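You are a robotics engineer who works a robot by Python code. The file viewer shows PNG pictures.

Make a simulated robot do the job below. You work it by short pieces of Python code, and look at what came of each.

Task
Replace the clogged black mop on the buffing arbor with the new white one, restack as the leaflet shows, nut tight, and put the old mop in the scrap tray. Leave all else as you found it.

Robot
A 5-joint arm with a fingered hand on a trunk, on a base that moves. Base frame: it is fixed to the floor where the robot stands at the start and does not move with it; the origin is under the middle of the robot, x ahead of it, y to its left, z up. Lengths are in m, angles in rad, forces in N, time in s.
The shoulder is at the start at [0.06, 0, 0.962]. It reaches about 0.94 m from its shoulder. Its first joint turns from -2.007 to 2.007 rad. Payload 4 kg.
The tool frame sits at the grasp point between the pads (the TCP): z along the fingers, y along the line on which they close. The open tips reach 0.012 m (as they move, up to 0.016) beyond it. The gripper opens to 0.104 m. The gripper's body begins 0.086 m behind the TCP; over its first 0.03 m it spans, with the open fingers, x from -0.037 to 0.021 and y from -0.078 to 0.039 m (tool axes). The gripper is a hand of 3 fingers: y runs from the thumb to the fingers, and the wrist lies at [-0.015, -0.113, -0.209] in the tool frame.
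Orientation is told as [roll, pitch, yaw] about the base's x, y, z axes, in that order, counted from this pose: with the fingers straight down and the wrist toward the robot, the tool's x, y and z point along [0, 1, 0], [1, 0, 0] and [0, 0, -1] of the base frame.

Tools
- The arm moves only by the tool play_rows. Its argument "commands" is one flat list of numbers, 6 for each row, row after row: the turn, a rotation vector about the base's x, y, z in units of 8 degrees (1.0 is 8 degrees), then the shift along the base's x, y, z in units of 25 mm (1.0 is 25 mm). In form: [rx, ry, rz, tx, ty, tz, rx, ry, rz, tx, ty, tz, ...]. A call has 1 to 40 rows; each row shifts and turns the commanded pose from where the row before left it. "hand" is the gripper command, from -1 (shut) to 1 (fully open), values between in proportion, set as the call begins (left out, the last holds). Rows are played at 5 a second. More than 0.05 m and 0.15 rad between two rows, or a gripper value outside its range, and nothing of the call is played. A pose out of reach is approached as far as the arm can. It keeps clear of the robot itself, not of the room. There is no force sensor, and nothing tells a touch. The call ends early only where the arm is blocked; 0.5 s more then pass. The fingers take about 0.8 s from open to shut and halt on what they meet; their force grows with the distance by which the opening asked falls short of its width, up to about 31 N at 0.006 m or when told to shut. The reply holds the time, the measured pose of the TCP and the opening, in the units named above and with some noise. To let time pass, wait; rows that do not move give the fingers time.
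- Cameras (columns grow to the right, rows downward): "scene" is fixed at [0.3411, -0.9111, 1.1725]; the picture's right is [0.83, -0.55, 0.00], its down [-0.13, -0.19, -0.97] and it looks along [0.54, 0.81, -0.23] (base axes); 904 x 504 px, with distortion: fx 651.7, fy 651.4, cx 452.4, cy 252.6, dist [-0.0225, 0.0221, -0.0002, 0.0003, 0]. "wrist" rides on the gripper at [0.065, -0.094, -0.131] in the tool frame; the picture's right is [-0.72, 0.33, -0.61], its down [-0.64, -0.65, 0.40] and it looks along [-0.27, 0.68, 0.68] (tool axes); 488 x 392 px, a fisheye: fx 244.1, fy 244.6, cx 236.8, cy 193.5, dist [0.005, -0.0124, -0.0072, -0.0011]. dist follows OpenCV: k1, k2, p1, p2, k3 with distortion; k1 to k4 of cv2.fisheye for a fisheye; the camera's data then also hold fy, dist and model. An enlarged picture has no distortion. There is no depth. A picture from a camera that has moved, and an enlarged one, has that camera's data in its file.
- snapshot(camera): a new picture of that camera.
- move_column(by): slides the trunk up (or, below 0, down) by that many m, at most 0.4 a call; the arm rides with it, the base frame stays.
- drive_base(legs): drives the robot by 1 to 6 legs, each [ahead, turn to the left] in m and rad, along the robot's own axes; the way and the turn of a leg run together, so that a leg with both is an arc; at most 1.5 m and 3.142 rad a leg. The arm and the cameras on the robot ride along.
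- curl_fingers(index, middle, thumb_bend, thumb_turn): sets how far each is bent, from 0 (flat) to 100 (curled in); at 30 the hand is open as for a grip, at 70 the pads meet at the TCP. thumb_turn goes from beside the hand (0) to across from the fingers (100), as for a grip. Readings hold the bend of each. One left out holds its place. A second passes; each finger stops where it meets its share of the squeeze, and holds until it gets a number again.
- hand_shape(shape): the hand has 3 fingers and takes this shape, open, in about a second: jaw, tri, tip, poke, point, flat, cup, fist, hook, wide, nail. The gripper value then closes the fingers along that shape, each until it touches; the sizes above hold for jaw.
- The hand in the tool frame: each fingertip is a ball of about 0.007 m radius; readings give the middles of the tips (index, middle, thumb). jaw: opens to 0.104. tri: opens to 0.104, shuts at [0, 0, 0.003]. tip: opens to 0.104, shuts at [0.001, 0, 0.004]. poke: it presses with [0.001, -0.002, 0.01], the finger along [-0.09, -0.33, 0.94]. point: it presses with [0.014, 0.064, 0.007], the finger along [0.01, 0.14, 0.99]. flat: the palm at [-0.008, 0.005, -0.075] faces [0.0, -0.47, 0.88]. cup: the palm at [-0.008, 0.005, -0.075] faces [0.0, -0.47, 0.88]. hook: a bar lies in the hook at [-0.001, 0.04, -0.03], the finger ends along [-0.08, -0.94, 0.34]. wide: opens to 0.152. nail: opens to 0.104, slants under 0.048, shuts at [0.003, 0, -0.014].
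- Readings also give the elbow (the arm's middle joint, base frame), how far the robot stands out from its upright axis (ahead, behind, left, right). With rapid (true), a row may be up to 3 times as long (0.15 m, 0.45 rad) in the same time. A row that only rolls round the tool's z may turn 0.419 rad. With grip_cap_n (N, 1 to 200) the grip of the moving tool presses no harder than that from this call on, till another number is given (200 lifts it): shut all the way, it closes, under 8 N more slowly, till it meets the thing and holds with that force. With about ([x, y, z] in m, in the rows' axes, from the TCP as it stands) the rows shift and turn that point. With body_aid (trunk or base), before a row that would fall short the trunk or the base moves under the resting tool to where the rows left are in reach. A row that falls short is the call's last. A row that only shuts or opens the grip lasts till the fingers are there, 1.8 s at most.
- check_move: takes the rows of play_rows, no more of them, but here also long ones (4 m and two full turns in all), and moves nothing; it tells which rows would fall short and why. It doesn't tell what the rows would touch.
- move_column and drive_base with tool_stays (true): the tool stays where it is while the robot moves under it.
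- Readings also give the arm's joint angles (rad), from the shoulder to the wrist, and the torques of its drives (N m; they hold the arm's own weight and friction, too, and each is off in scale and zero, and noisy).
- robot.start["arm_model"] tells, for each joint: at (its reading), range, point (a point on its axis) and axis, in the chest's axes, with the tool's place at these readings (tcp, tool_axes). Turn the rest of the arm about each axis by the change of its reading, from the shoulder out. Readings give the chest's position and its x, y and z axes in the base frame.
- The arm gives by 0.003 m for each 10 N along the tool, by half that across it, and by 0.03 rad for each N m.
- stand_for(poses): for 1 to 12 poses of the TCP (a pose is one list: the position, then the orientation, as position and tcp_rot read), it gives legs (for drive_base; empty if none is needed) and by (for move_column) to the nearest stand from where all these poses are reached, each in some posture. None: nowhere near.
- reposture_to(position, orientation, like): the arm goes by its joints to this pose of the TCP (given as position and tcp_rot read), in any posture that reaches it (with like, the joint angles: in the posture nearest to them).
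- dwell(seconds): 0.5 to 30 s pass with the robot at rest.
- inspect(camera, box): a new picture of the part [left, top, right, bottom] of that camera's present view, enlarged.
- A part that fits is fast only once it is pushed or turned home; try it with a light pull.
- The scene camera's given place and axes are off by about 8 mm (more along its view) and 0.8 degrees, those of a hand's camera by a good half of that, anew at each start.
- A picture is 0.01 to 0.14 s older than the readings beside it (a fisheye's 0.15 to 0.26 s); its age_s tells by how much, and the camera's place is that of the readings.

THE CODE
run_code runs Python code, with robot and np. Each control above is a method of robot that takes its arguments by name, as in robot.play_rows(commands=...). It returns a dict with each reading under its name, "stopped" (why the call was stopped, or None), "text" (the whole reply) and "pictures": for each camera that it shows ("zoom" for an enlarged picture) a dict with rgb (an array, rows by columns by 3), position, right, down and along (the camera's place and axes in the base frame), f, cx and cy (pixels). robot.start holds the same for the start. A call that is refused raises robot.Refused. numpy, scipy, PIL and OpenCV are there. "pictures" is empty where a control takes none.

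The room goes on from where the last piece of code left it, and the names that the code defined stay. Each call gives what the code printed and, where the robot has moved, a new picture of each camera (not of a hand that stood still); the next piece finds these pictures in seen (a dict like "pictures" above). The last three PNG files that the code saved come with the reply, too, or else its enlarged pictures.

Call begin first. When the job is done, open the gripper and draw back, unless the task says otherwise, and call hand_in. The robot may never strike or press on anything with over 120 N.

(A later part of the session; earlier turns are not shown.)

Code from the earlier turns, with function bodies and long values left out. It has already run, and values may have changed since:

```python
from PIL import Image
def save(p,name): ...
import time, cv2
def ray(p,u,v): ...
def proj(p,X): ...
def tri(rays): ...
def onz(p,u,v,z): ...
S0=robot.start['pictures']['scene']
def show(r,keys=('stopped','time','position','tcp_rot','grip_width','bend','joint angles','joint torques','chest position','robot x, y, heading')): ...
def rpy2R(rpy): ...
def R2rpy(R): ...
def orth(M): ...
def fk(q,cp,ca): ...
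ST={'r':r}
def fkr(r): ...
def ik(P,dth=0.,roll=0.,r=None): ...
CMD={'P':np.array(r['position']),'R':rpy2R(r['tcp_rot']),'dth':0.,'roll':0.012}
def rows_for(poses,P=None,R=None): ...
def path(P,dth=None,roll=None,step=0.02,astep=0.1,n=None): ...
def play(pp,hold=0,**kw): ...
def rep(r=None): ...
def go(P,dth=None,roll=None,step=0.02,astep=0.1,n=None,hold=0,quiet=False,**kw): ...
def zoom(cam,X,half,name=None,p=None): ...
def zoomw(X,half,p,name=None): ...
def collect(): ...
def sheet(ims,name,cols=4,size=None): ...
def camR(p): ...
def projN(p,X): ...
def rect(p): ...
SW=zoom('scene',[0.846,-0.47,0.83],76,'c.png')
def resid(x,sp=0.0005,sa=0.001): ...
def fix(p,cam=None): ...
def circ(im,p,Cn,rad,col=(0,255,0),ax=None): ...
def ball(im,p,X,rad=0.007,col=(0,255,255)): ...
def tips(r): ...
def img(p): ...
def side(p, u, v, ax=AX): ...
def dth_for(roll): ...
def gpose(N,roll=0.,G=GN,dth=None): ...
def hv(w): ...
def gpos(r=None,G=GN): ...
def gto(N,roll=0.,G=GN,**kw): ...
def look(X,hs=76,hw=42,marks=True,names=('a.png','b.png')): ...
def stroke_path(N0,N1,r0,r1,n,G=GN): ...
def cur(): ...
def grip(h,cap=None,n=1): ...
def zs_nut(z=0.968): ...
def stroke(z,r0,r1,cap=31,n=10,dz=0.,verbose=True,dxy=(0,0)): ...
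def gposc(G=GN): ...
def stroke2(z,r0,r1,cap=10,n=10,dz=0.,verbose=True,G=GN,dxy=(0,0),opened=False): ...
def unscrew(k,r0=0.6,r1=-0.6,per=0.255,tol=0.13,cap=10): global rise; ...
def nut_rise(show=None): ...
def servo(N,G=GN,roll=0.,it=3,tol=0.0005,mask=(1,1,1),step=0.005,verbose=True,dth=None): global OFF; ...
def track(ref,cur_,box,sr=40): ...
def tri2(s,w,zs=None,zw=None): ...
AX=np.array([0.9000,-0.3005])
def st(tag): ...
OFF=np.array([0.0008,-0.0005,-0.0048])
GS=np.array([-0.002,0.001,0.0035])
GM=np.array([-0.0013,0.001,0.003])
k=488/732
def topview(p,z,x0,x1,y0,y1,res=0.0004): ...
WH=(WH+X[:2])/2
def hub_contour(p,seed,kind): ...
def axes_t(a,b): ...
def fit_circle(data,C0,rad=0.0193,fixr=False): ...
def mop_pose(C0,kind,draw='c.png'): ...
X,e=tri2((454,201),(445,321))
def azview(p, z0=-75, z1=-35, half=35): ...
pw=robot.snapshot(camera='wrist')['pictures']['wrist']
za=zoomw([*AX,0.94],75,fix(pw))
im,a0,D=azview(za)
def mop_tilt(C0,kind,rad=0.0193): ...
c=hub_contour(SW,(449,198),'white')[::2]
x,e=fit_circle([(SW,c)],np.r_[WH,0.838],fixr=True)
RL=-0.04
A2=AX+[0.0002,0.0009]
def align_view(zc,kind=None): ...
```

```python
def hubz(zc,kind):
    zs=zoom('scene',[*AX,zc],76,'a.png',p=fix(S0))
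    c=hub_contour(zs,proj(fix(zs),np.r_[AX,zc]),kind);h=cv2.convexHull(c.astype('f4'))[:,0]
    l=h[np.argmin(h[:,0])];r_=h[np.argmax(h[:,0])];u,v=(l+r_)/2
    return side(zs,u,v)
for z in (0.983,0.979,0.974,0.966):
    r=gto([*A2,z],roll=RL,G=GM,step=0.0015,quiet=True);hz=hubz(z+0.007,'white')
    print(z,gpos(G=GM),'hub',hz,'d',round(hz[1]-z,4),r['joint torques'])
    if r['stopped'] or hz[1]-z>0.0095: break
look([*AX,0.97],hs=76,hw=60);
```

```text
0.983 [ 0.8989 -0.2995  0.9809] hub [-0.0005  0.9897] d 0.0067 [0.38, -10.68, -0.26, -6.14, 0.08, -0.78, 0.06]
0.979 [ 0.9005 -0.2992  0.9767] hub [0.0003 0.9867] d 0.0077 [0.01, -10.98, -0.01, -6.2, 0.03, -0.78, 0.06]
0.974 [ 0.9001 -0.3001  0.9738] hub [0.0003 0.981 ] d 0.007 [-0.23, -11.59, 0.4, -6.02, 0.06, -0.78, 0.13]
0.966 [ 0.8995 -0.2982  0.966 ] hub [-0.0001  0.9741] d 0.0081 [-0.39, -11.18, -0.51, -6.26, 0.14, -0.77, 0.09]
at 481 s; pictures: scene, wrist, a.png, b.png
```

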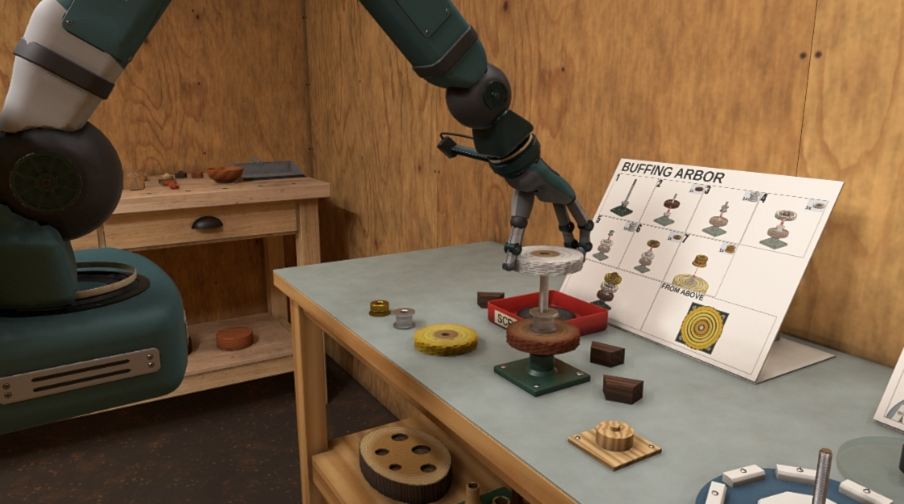

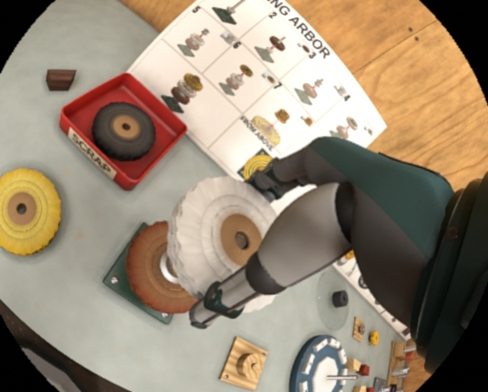

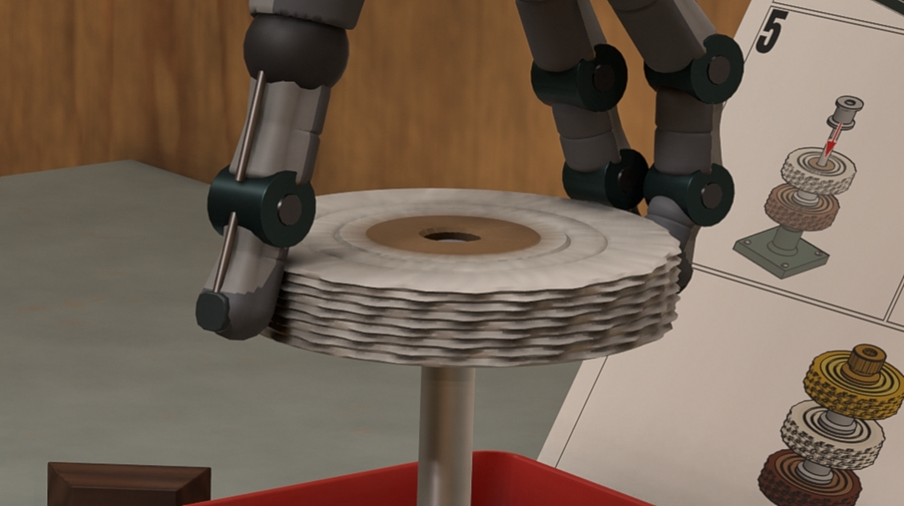

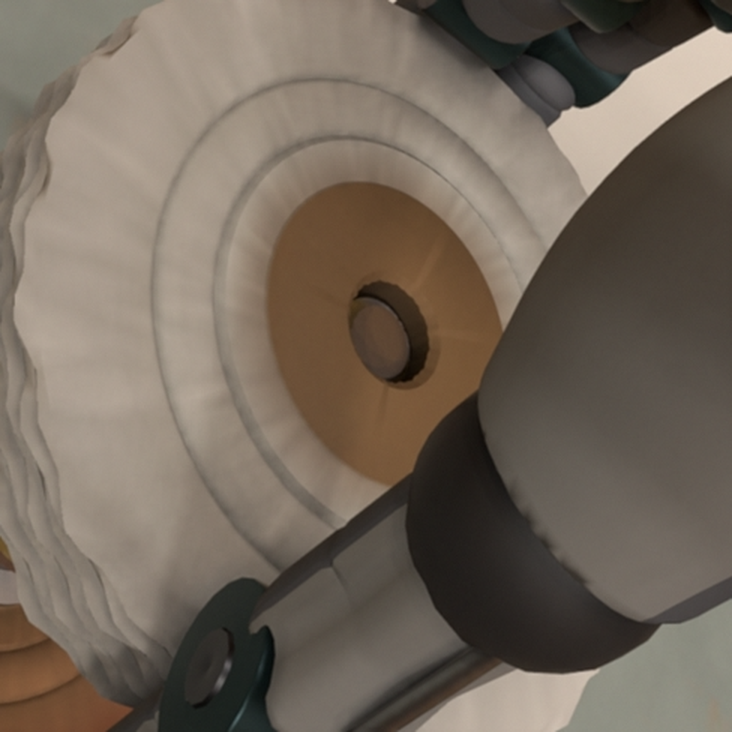

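```python
for z in (0.95,0.93,0.912,0.907,0.9045,0.903):
    r=gto([*A2,z],roll=RL,G=GM,step=0.003 if z>0.91 else 0.0015,quiet=True)
    try: hz=hubz(z+0.007,'white')
    except Exception as ex: hz=np.array([0,z+0.007]);print('no hub')
    print(z,gpos(G=GM),'hub',hz,'d',round(hz[1]-z,4),r['joint torques'])
    if r['stopped'] or r['joint torques'][1]>-8: break
look([*AX,0.92],hs=85,hw=70);
```

```text
0.95 [ 0.9013 -0.3     0.948 ] hub [0.0001 0.9568] d 0.0068 [-0.28, -11.88, 0.1, -5.73, 0.06, -0.82, 0.16]
0.93 [ 0.8996 -0.3     0.9293] hub [0.0004 0.9363] d 0.0063 [0.35, -12.34, 0.54, -5.87, 0.01, -0.58, 0.11]
0.912 [ 0.8988 -0.2999  0.91  ] hub [-0.0006  0.917 ] d 0.005 [0.11, -12.06, 0.71, -5.67, 0.13, -0.75, 0.07]
0.907 [ 0.9006 -0.3001  0.9046] hub [-0.      0.9121] d 0.0051 [0.16, -12.46, 0.12, -4.87, 0.03, -0.52, 0.08]
0.9045 [ 0.9005 -0.3     0.9041] hub [-0.0001  0.9121] d 0.0076 [-0.22, -9.99, -0.15, -3.87, 0.03, -0.09, 0.1]
0.903 [ 0.9004 -0.3004  0.905 ] hub [0.0001 0.9117] d 0.0087 [1.74, -9.16, 0.27, -3.15, 0.03, 0.13, -0.02]
at 489 s; pictures: scene, wrist, a.png, b.png
```

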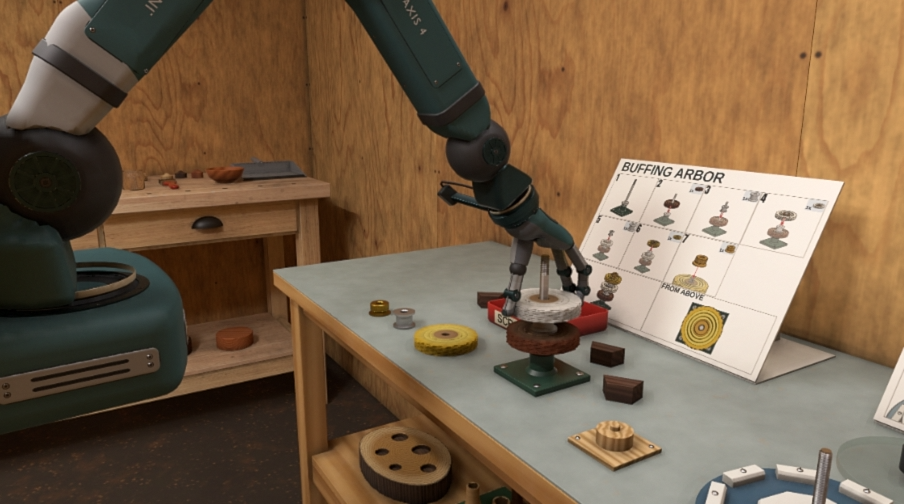

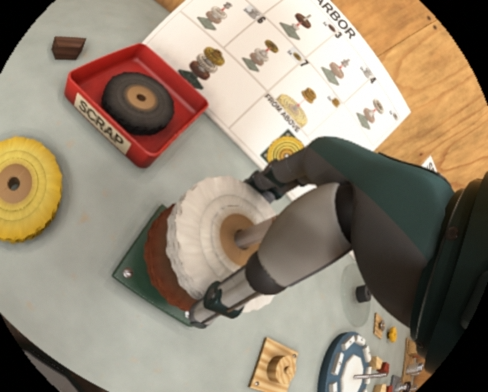

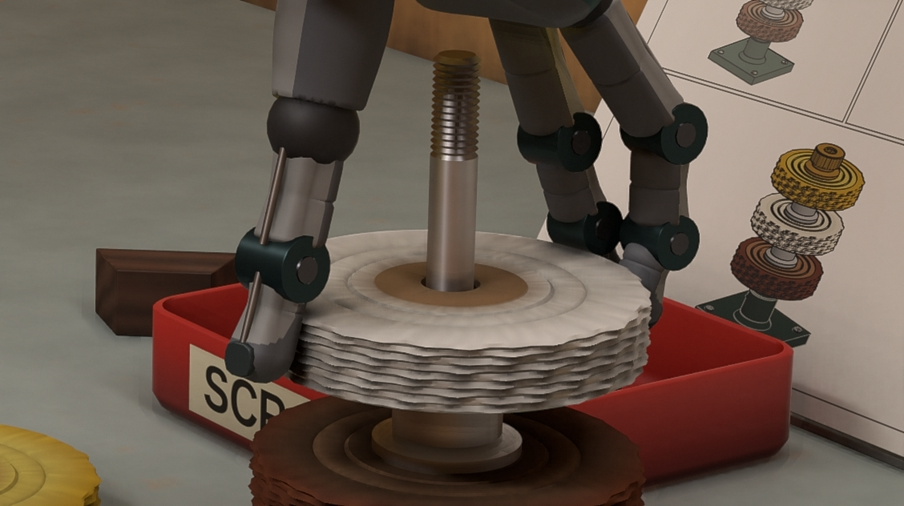

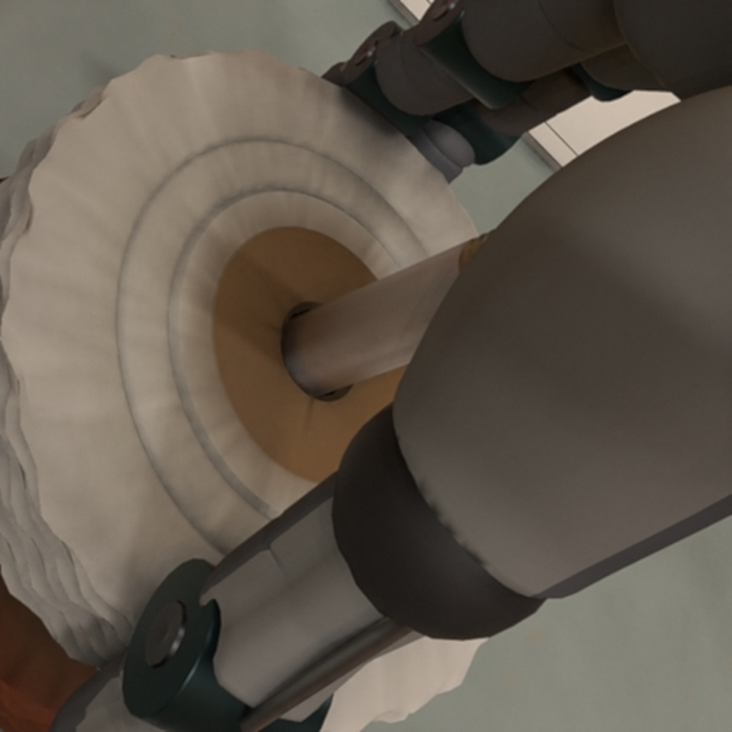

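```python
gto([*A2,0.905],roll=RL,G=GM,step=0.002,quiet=True)
grip(0.65,n=3)
gto([*A2,0.93],roll=RL,G=GM,step=0.005)
gto([*AX,1.02],G=GM,step=0.012)
r=robot.hand_shape(shape='jaw');ST['r']=r
PS2=np.array([0.8453,-0.0126])
gto([*PS2,1.01],G=GS,step=0.025,hand=hv(0.058))
gto([*PS2,0.85],G=GS,step=0.02)
zs,zw=look([*PS2,0.82],hs=76,hw=42)
```

```text
t 492.0 pos [0.897, -0.2991, 0.9318] err mm [-3.1 -0.4  3.6] rot err [ 0.001  0.002 -0.004] w 0.1247 bend [24.0, 24.0, 0.0, 100.0] tq [-0.37, -11.57, 0.0, -5.94, 0.02, -0.55, 0.05] cz 1.1117
t 494.1 pos [0.899, -0.2996, 1.022] err mm [-0.9  0.   3.8] rot err [ 0.004  0.003 -0.006] w 0.1247 bend [24.0, 24.0, 0.0, 100.0] tq [0.24, -9.71, -0.2, -6.54, -0.01, -0.45, 0.08] cz 1.1117
t 497.9 pos [0.8427, -0.013, 1.0122] err mm [-1.6 -1.2  3.5] rot err [ 0.003  0.004 -0.004] w 0.0579 bend [47.0, 48.0, 48.0, 100.0] tq [-0.54, -11.04, -0.02, -6.06, -0.02, -0.77, 0.1] cz 1.1117
t 499.9 pos [0.8429, -0.0114, 0.8513] err mm [-1.4  0.4  2.6] rot err [ 0.003  0.004 -0.005] w 0.0579 bend [47.0, 48.0, 48.0, 100.0] tq [0.32, -13.1, -0.24, -4.49, 0.1, -0.67, 0.16] cz 1.1117
at 500 s; pictures: scene, wrist, a.png, b.png
```

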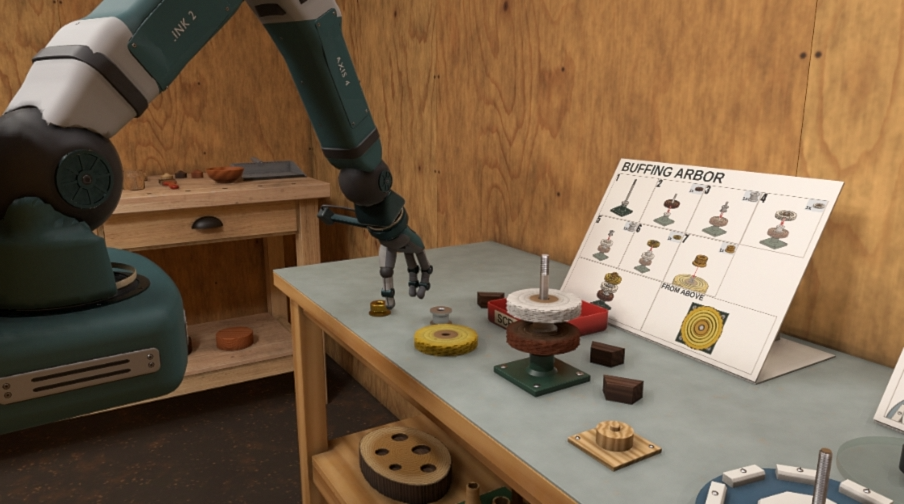

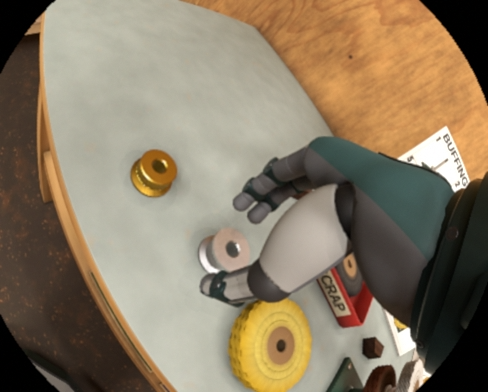

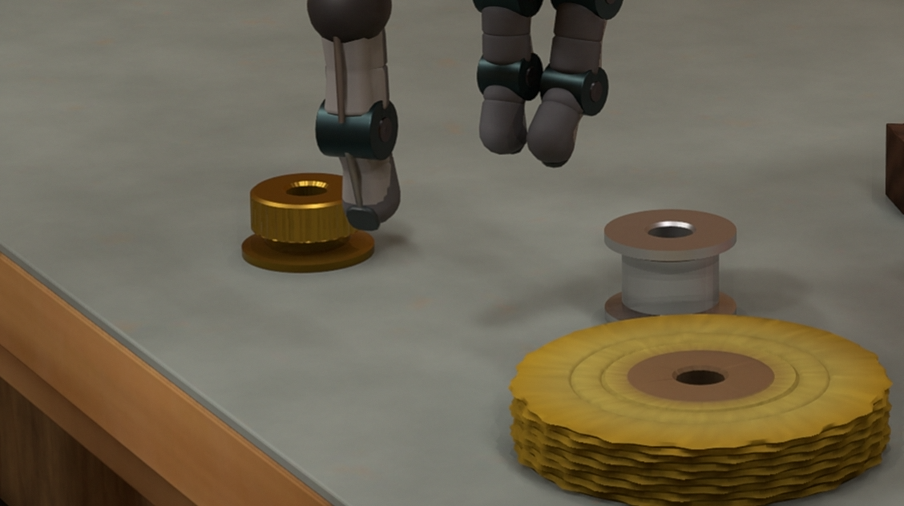

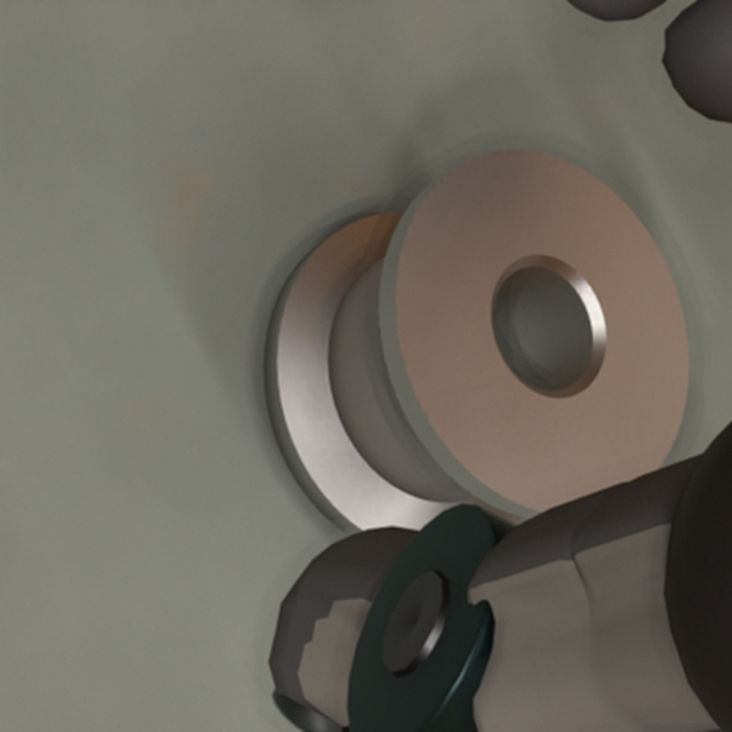

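```python
print(tri2((670,229),(549,325)), onz(fix(ST['zs']),670,229,0.8235), onz(fix(ST['zw']),549*k,325*k,0.8235), ST['zs']['age_s'],ST['zw']['age_s'])
ST['r']=robot.dwell(seconds=2);rep()
zs,zw=look([0.87,-0.02,0.82],hs=76,hw=90)
```

```text
(array([ 0.894 , -0.0282,  0.8106]), np.float64(32.4)) [ 0.902  -0.0376  0.8235] [ 0.8624 -0.021   0.8235] 0.044 0.2
t 502.1 pos [0.843, -0.0114, 0.8516] err mm [-1.3  0.4  2.9] rot err [ 0.004  0.002 -0.005] w 0.0579 bend [47.0, 48.0, 48.0, 100.0] tq [0.23, -13.16, -0.32, -4.03, 0.08, -0.65, 0.15] cz 1.1117
at 502 s; pictures: scene, wrist, a.png, b.png
```

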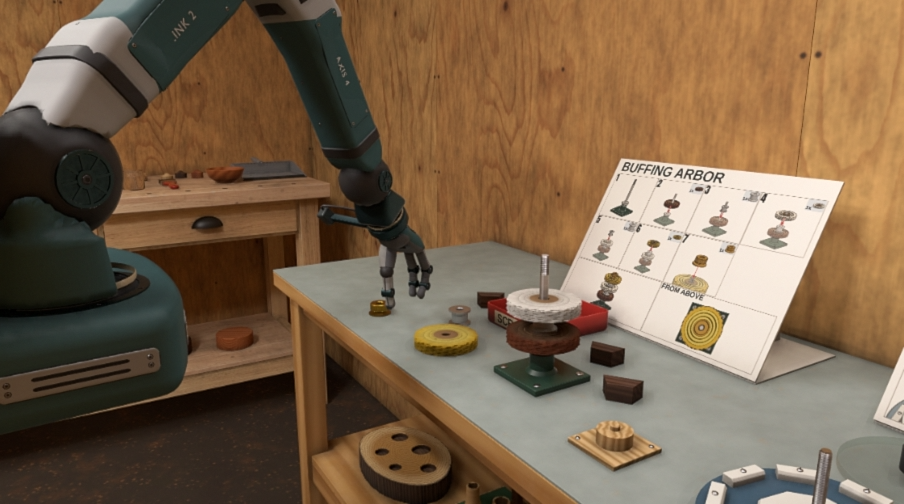

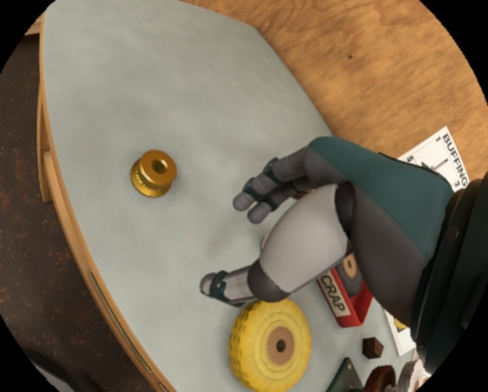

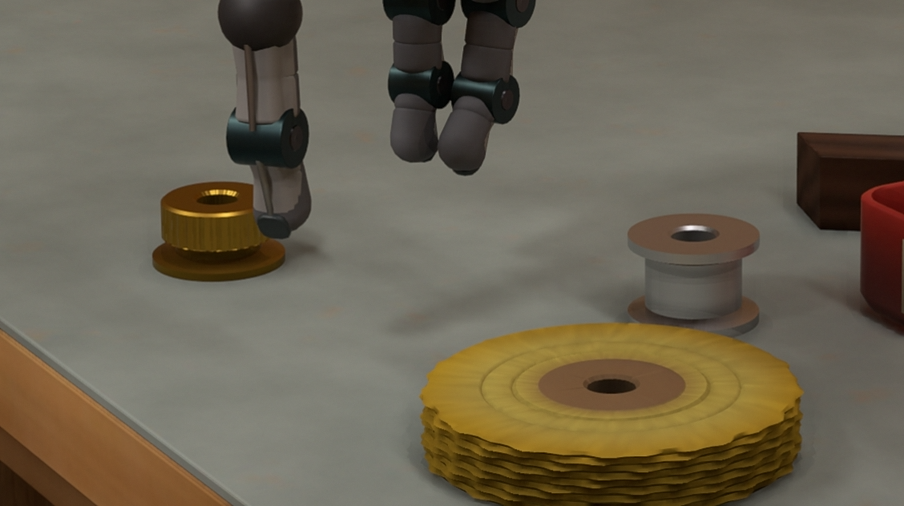

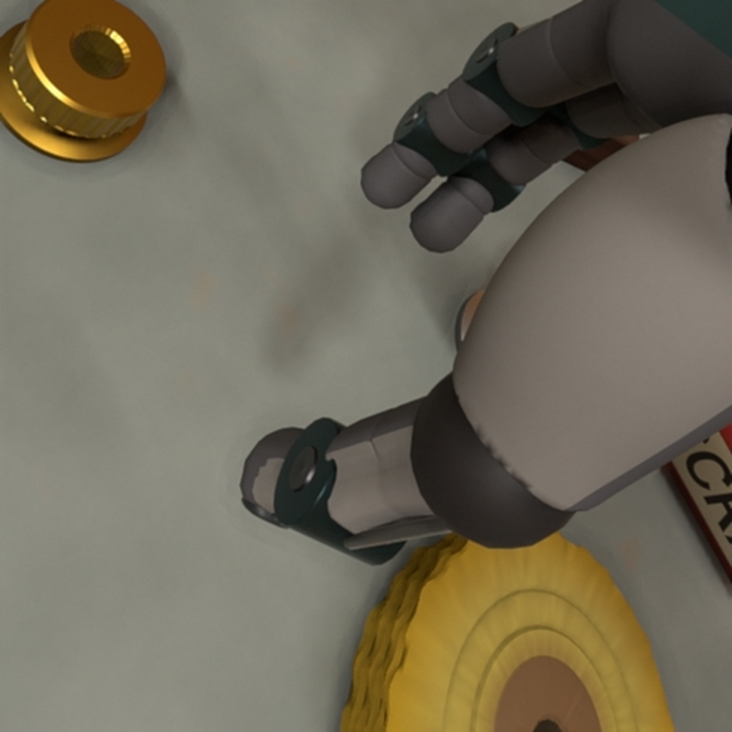

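```python
Xs=onz(fix(ST['zs']),694,233,0.8235);print(Xs)
PS2=Xs[:2]
gto([0.8453,-0.0126,0.875],G=GS,step=0.01)
gto([*PS2,0.875],G=GS,step=0.015,hand=hv(0.054))
gto([*PS2,0.852],G=GS,step=0.01)
ST['r']=robot.dwell(seconds=1)
zs,zw=look([*PS2,0.82],hs=76,hw=60)
```

```text
[ 0.9316 -0.052   0.8235]
t 503.1 pos [0.8449, -0.0103, 0.8775] err mm [0.6 1.5 3.8] rot err [ 0.004  0.002 -0.004] w 0.0579 bend [47.0, 48.0, 48.0, 100.0] tq [0.01, -12.14, 0.5, -4.95, 0.05, -0.52, 0.07] cz 1.1117
t 504.9 pos [0.9293, -0.0501, 0.8779] err mm [-1.5  0.8  4.2] rot err [-0.003  0.008 -0.004] w 0.0538 bend [49.0, 49.0, 49.0, 100.0] tq [-0.53, -13.84, 0.23, -5.55, 0.04, -0.69, 0.1] cz 1.1117
t 505.9 pos [0.9307, -0.0506, 0.8562] err mm [-0.1  0.3  5.5] rot err [ 0.003  0.002 -0.004] w 0.0538 bend [49.0, 49.0, 49.0, 100.0] tq [0.7, -14.37, 0.3, -5.32, 0.13, -0.73, 0.06] cz 1.1117
at 507 s; pictures: scene, wrist, a.png, b.png
```

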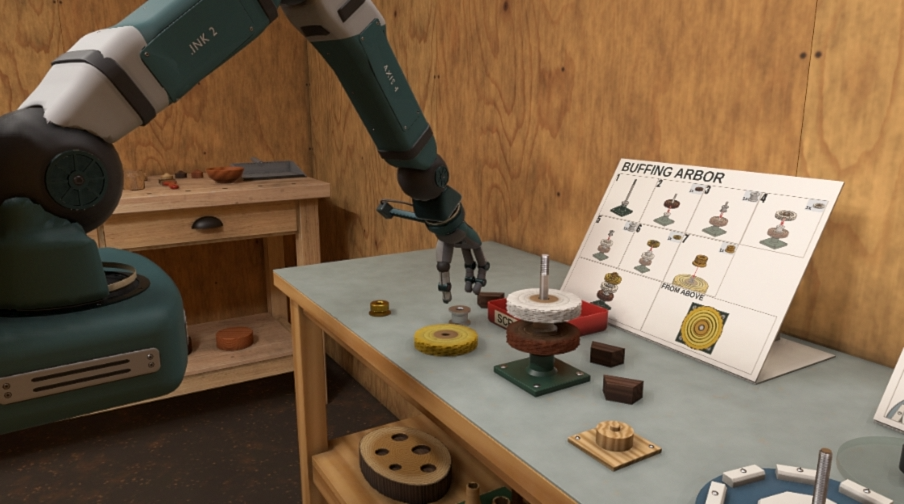

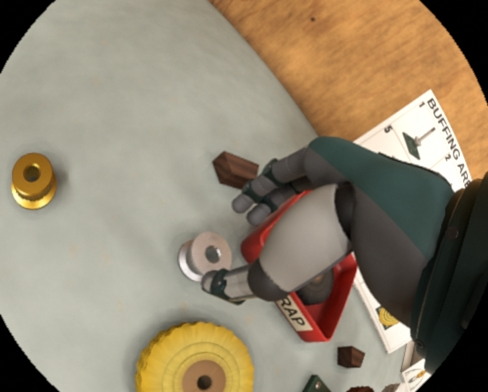

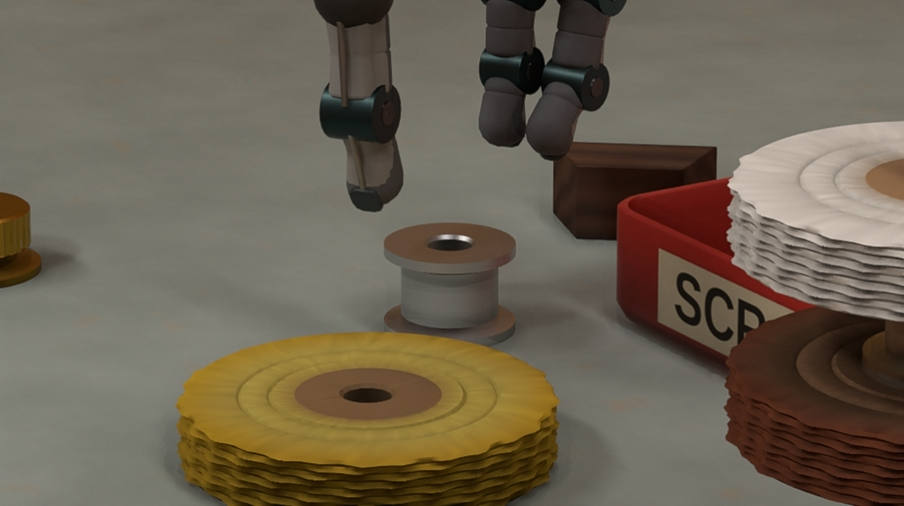

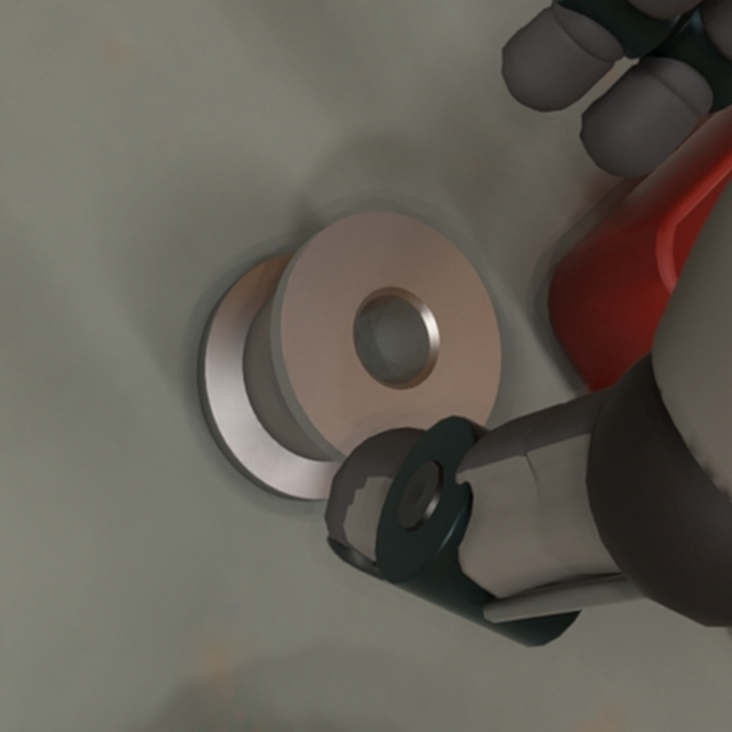

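```python
X,e=tri2((450,241),(397,337));print(X,e)
PS2=X[:2]
gto([*PS2,0.83],G=GS,step=0.006)
gto([*PS2,0.815],G=GS,step=0.004);print(gpos(G=GS)-X)
zs,zw=look([*PS2,0.82],hs=76,hw=60)
```

```text
[ 0.9303 -0.0532  0.8242] 0.8
t 508.1 pos [0.9296, -0.0505, 0.8324] err mm [0.1 1.6 3.7] rot err [ 0.001  0.003 -0.003] w 0.0538 bend [49.0, 49.0, 49.0, 100.0] tq [-0.15, -14.51, -0.25, -4.69, -0.02, -0.6, 0.14] cz 1.1117
t 509.2 pos [0.9289, -0.0512, 0.8168] err mm [-0.6  0.9  3.1] rot err [ 0.001  0.003 -0.003] w 0.0538 bend [49.0, 49.0, 49.0, 100.0] tq [-0.4, -15.54, 0.31, -4.94, 0.04, -0.55, 0.06] cz 1.1116
[ 0.0002  0.0004 -0.0109]
at 509 s; pictures: scene, wrist, a.png, b.png
```

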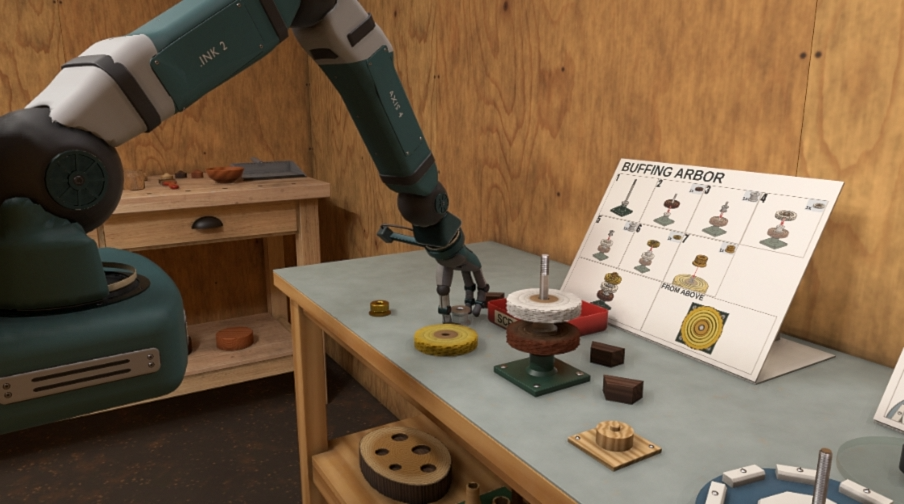

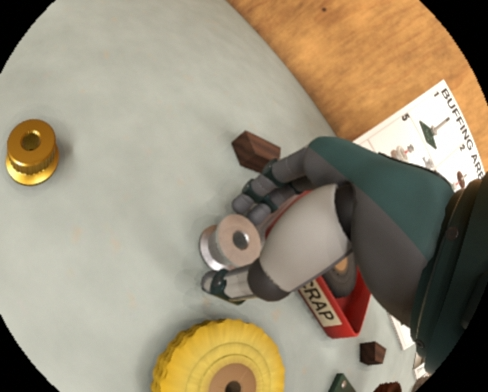

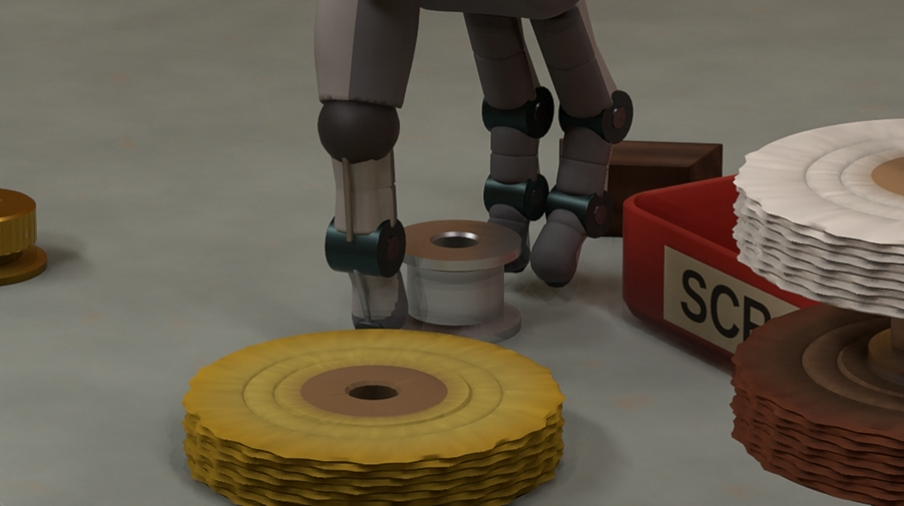

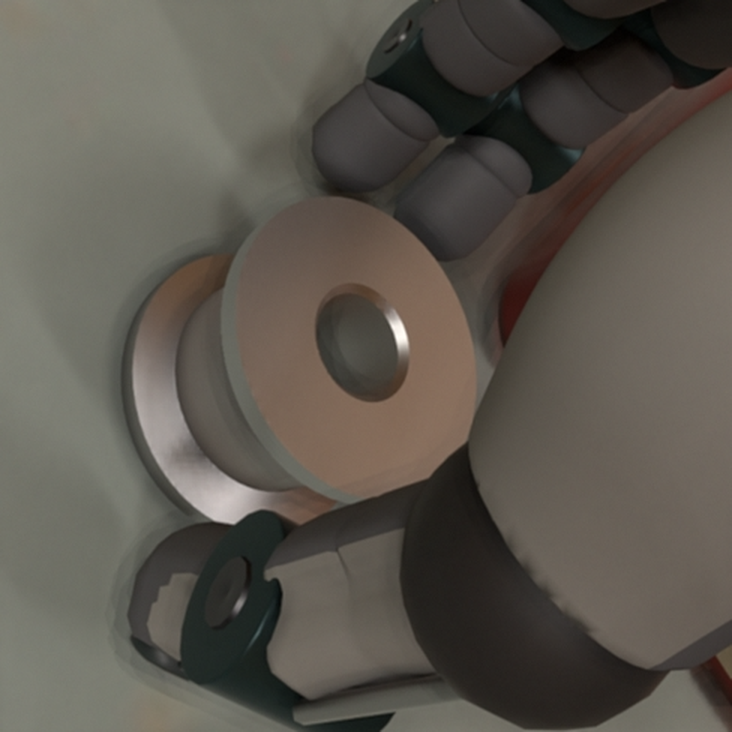

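```python
r=grip(-1,cap=6,n=3);rep();print(r['fingertips'])
gto([*PS2,0.83],G=GS,step=0.004)
zz=zoom('scene',[*PS2,0.83],76,'c.png',p=fix(S0))
if 0.015<ST['r']['grip_width']<0.035:
    gto([*PS2,1.02],G=GS,step=0.015)
    gto([*AX,1.015],G=GS,step=0.015)
    gto([*AX,0.997],G=GS,step=0.005);print(gpos(G=GS))
    look([*AX,0.99],hs=76,hw=50)
```

```text
t 511.1 pos [0.9285, -0.0512, 0.8169] err mm [-1.   0.9  3.2] rot err [ 0.001  0.003 -0.003] w 0.0221 bend [63.0, 63.0, 60.0, 100.0] tq [0.09, -15.22, -0.43, -4.69, 0.1, -0.6, 0.11] cz 1.1117
[[0.0057, 0.0171, 0.004], [-0.0112, 0.0175, 0.0037], [0.0001, -0.0217, 0.0028]]
t 512.2 pos [0.93, -0.051, 0.8317] err mm [0.5 1.1 3. ] rot err [ 0.001  0.002 -0.003] w 0.0217 bend [63.0, 63.0, 60.0, 100.0] tq [0.79, -15.35, 0.04, -5.1, 0.06, -0.57, 0.1] cz 1.1117
t 515.2 pos [0.9319, -0.0548, 1.0236] err mm [ 2.4 -2.7  4.9] rot err [ 0.001  0.002 -0.003] w 0.0214 bend [63.0, 63.0, 60.0, 100.0] tq [-0.59, -12.93, 0.12, -7.01, 0.09, -0.59, 0.1] cz 1.1117
t 519.0 pos [0.8999, -0.2968, 1.0172] err mm [-0.   2.1  3.5] rot err [ 0.004 -0.001 -0.001] w 0.0211 bend [63.0, 64.0, 60.0, 100.0] tq [1.09, -10.73, 0.46, -6.43, 0.1, -0.74, 0.06] cz 1.1117
t 520.3 pos [0.9008, -0.2979, 0.9981] err mm [0.9 1.  2.4] rot err [ 0.002  0.001 -0.001] w 0.0211 bend [63.0, 64.0, 60.0, 100.0] tq [-0.19, -10.91, 0.67, -6.69, 0.05, -0.72, 0.12] cz 1.1117
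[ 0.9016 -0.3     0.9946]
at 520 s; pictures: scene, wrist, c.png, a.png, b.png
```

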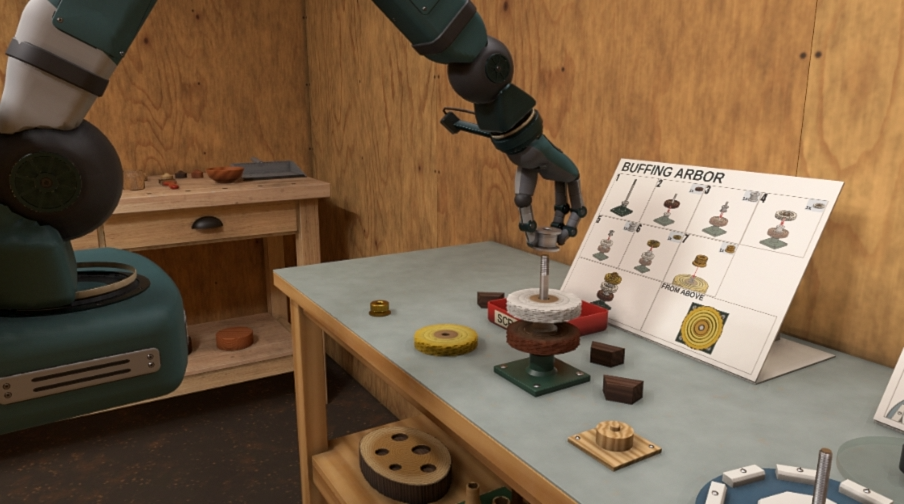

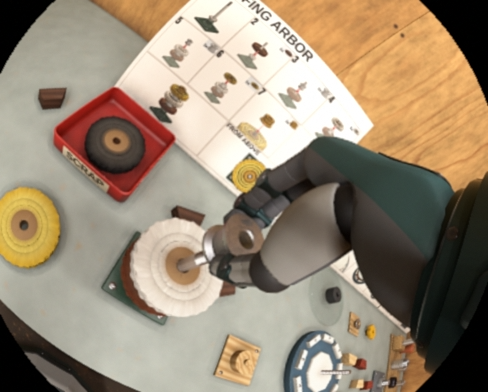

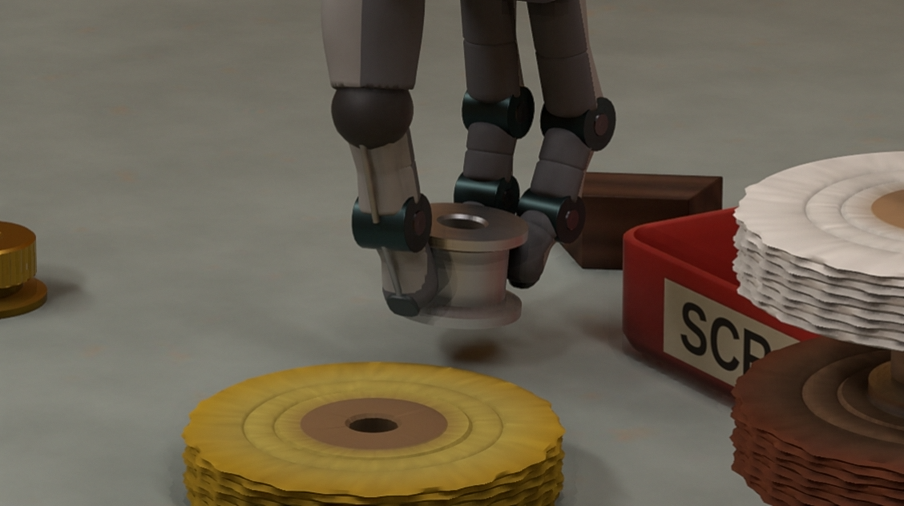

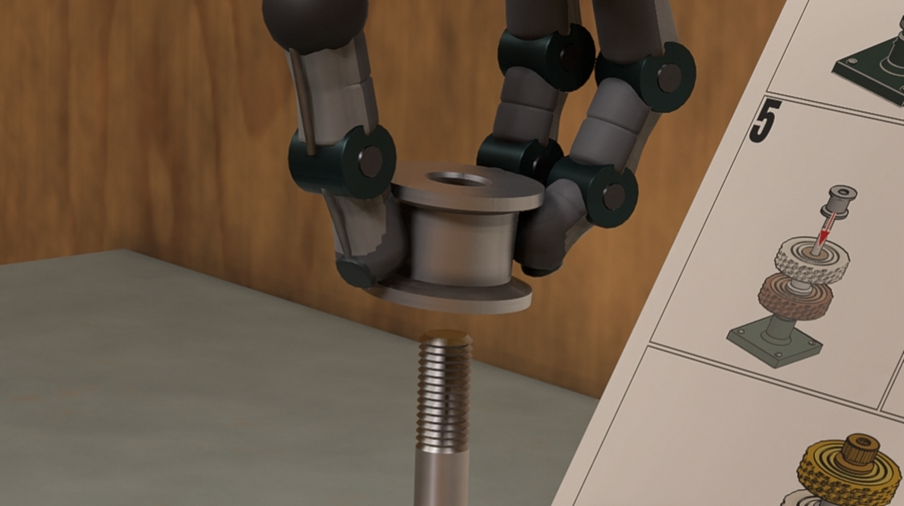

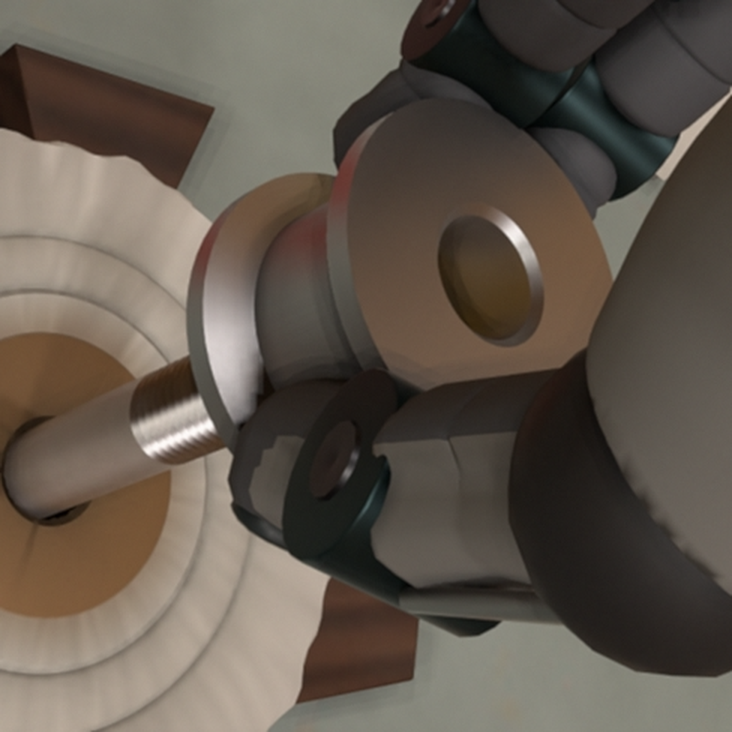

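```python
zs=ST['zs']
print('top hole',side(zs,457,179),'topR',side(zs,544,196),'botR',side(zs,532,297),'bodyR',side(zs,517,218),side(zs,511,275))
za=zoomw([*AX,0.975],55,fix(ST['pw']));im,a0,D=azview(za,z0=-68,z1=-33);Image.fromarray(im).save('b.png');print(np.degrees(a0),D)
Image.fromarray(cv2.resize(img(zs)[140:360,340:580],None,fx=4,fy=4,interpolation=cv2.INTER_CUBIC)).save('a.png')
```

```text
top hole [0.0011 1.0071] topR [0.0202 1.0038] botR [0.0185 0.9809] bodyR [0.0145 0.9987] [0.0137 0.9858]
-41.17430644343044 0.11646106280360433
at 520 s; pictures: b.png, a.png
```

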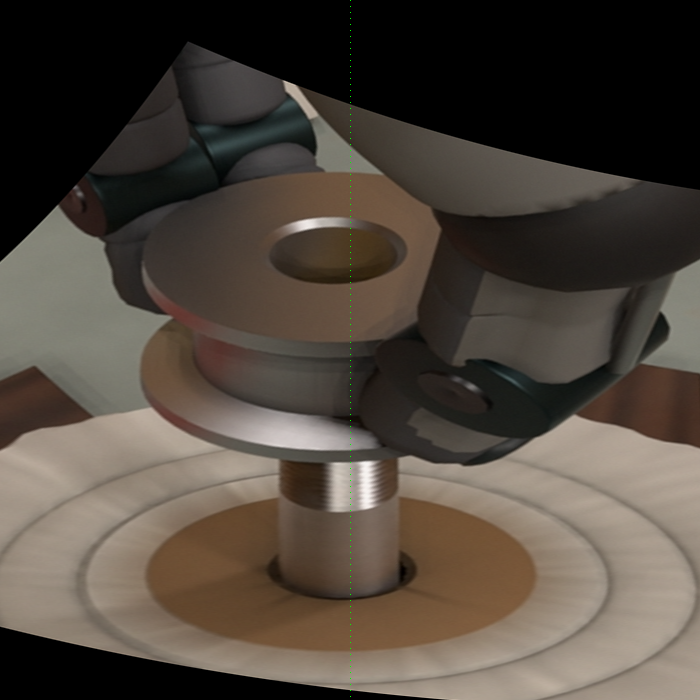

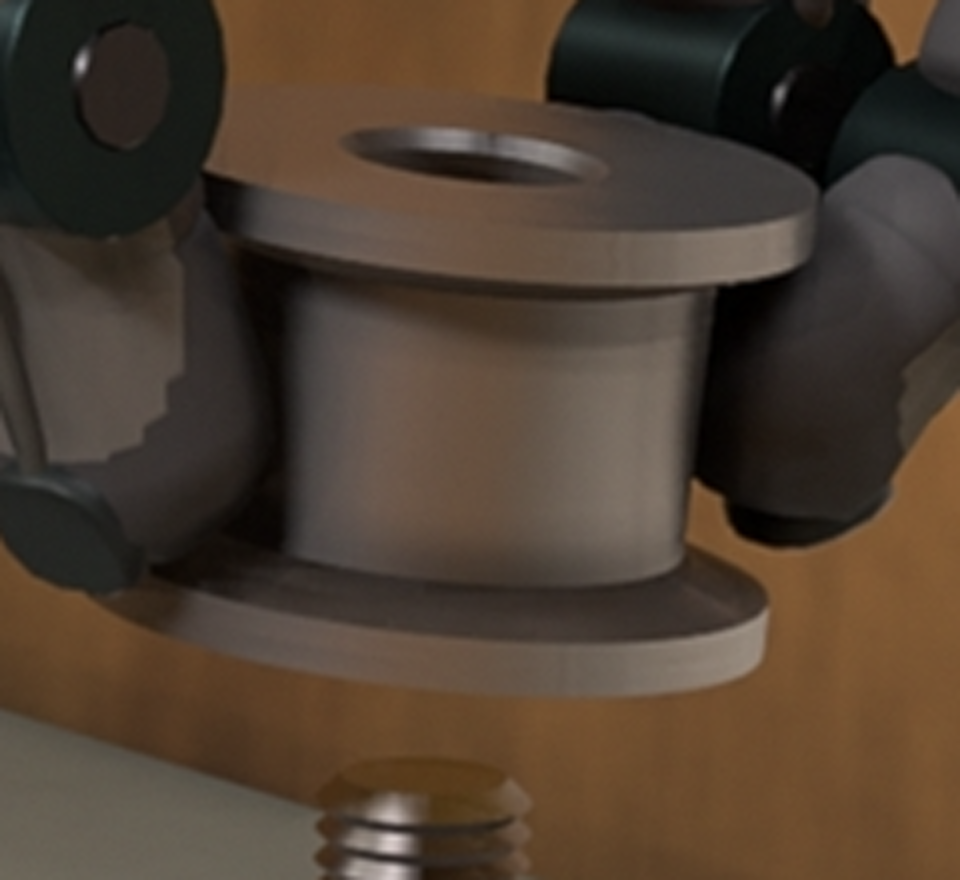

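```python
bot=np.r_[AX+[-0.0003,0.00055],0.9803]
GB=CMD['R'].T@(bot-(CMD['P']-OFF));print(GB)
RL=-0.085;DT=-0.053
def gto2(N,roll,dth,G,**kw):
    P,R,d,ro=gpose(N,roll,G,dth);return go(P,d,ro,**kw)
gto2([*AX,0.977],RL,DT,GB,n=4)
def view2(zc=0.99):
    zs,zw=look([*AX,zc],hs=76,hw=50)
    za=zoomw([*AX,zc-0.015],55,fix(ST['pw']));im,a0,D=azview(za,z0=-68,z1=-33);Image.fromarray(im).save('b.png')
    # scene, resampled in mm round the shaft axis: 20 px per mm
    p=fix(zs);n=AX-p['position'][:2];n/=np.linalg.norm(n);rt=np.array([n[1],-n[0],0])
    L,Z=np.meshgrid(np.arange(-25,25,0.05)/1000,zc+np.arange(20,-25,-0.05)/1000)
    X=np.r_[AX,0]+L[...,None]*rt+Z[...,None]*np.array([0,0,1]);uv,_=projN(p,X)
    im=cv2.remap(img(p),uv[...,0].astype('f4'),uv[...,1].astype('f4'),cv2.INTER_CUBIC);im[::8,500]=(0,255,0);Image.fromarray(im).save('a.png')
view2()
```

```text
[-0.0015  0.0007  0.0202]
t 521.4 pos [0.9003, -0.297, 0.9945] err mm [1.2 1.4 2.3] rot err [ 0.006  0.006 -0.004] w 0.0214 bend [63.0, 64.0, 60.0, 100.0] tq [0.18, -10.56, 0.14, -6.17, 0.05, -0.72, 0.09] cz 1.1117
at 521 s; pictures: scene, wrist, b.png, a.png
```

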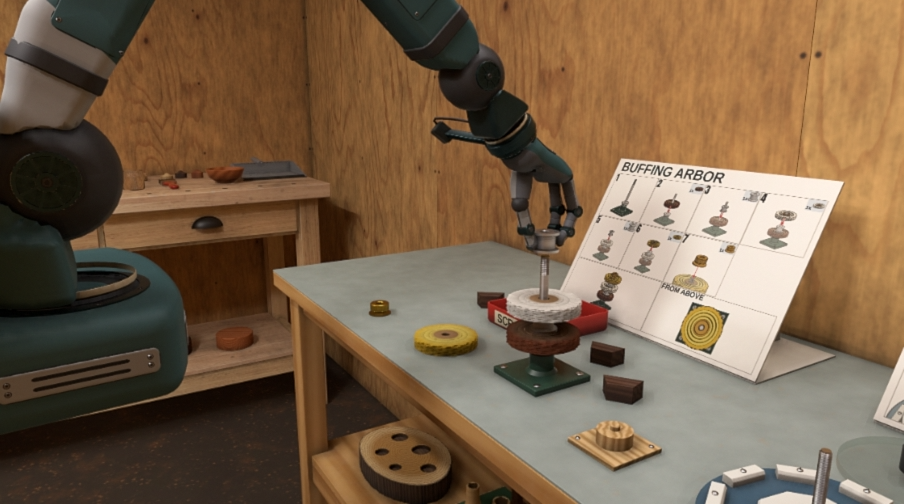

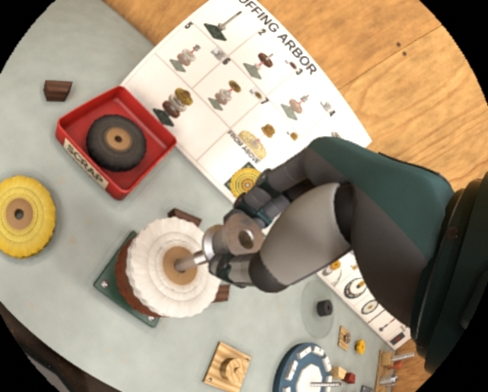

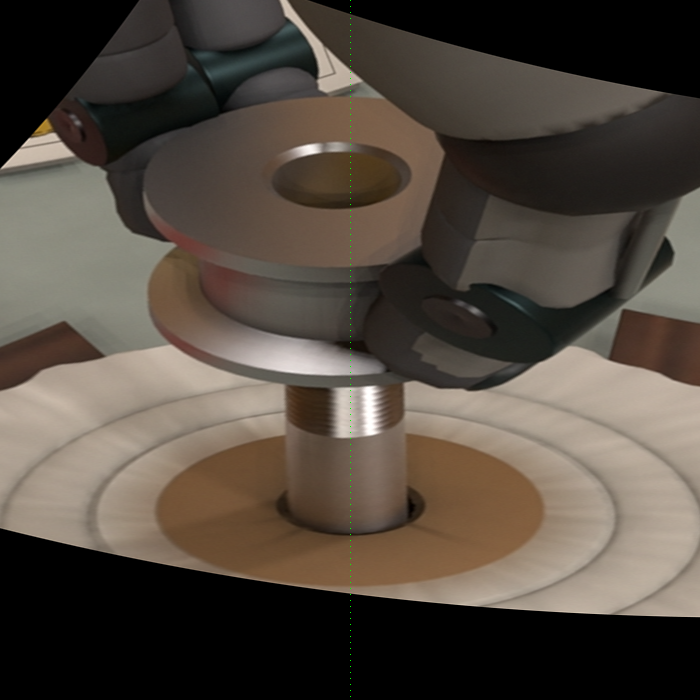

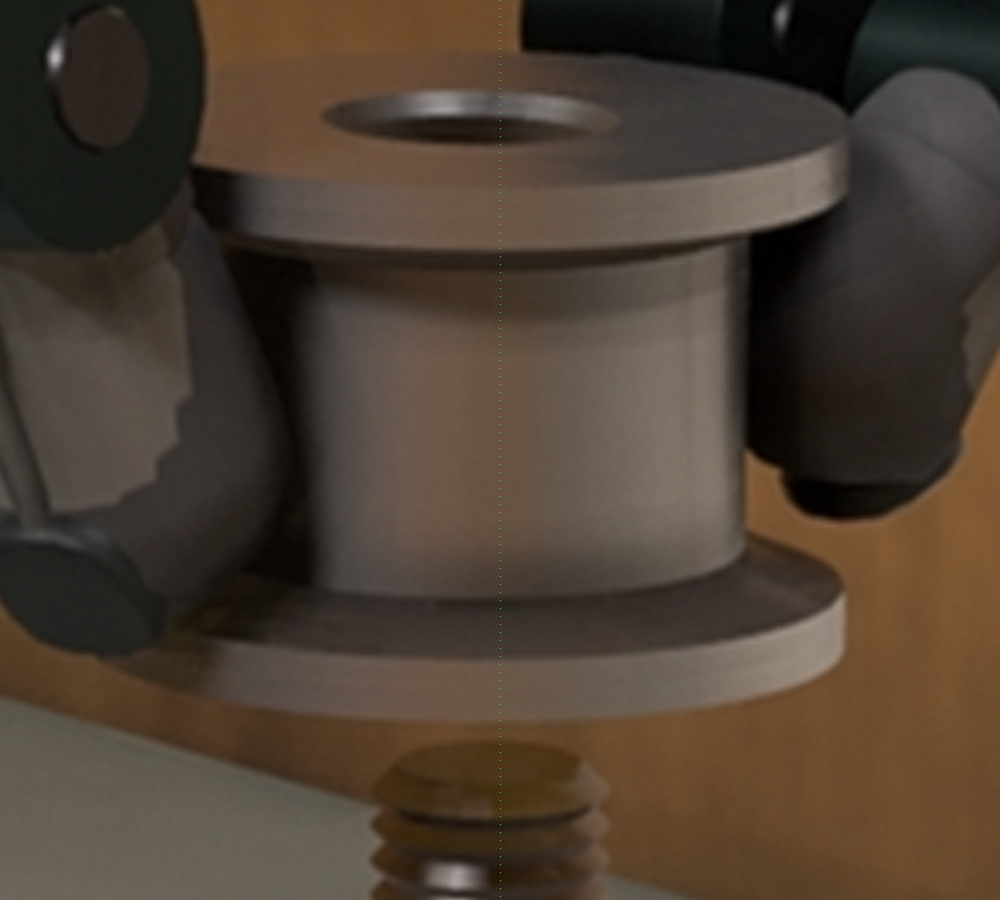

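```python
A2=AX+[0.0007,-0.0006]
for z in (0.974,0.971,0.967):
    r=gto2([*A2,z],RL,DT,GB,step=0.0015,quiet=True);print(z,gpos(G=GB),r['joint torques'])
    if r['stopped'] or r['joint torques'][1]>-8.5: break
view2(0.98)
```

```text
0.974 [ 0.9023 -0.2985  0.9747] [-0.08, -11.16, 0.07, -5.91, 0.04, -0.77, 0.1]
0.971 [ 0.9018 -0.2995  0.9691] [-0.34, -10.92, 0.25, -6.67, 0.06, -0.76, 0.08]
0.967 [ 0.9026 -0.2999  0.9649] [-0.35, -10.99, -0.01, -5.95, 0.03, -0.75, 0.07]
at 524 s; pictures: scene, wrist, b.png, a.png
```

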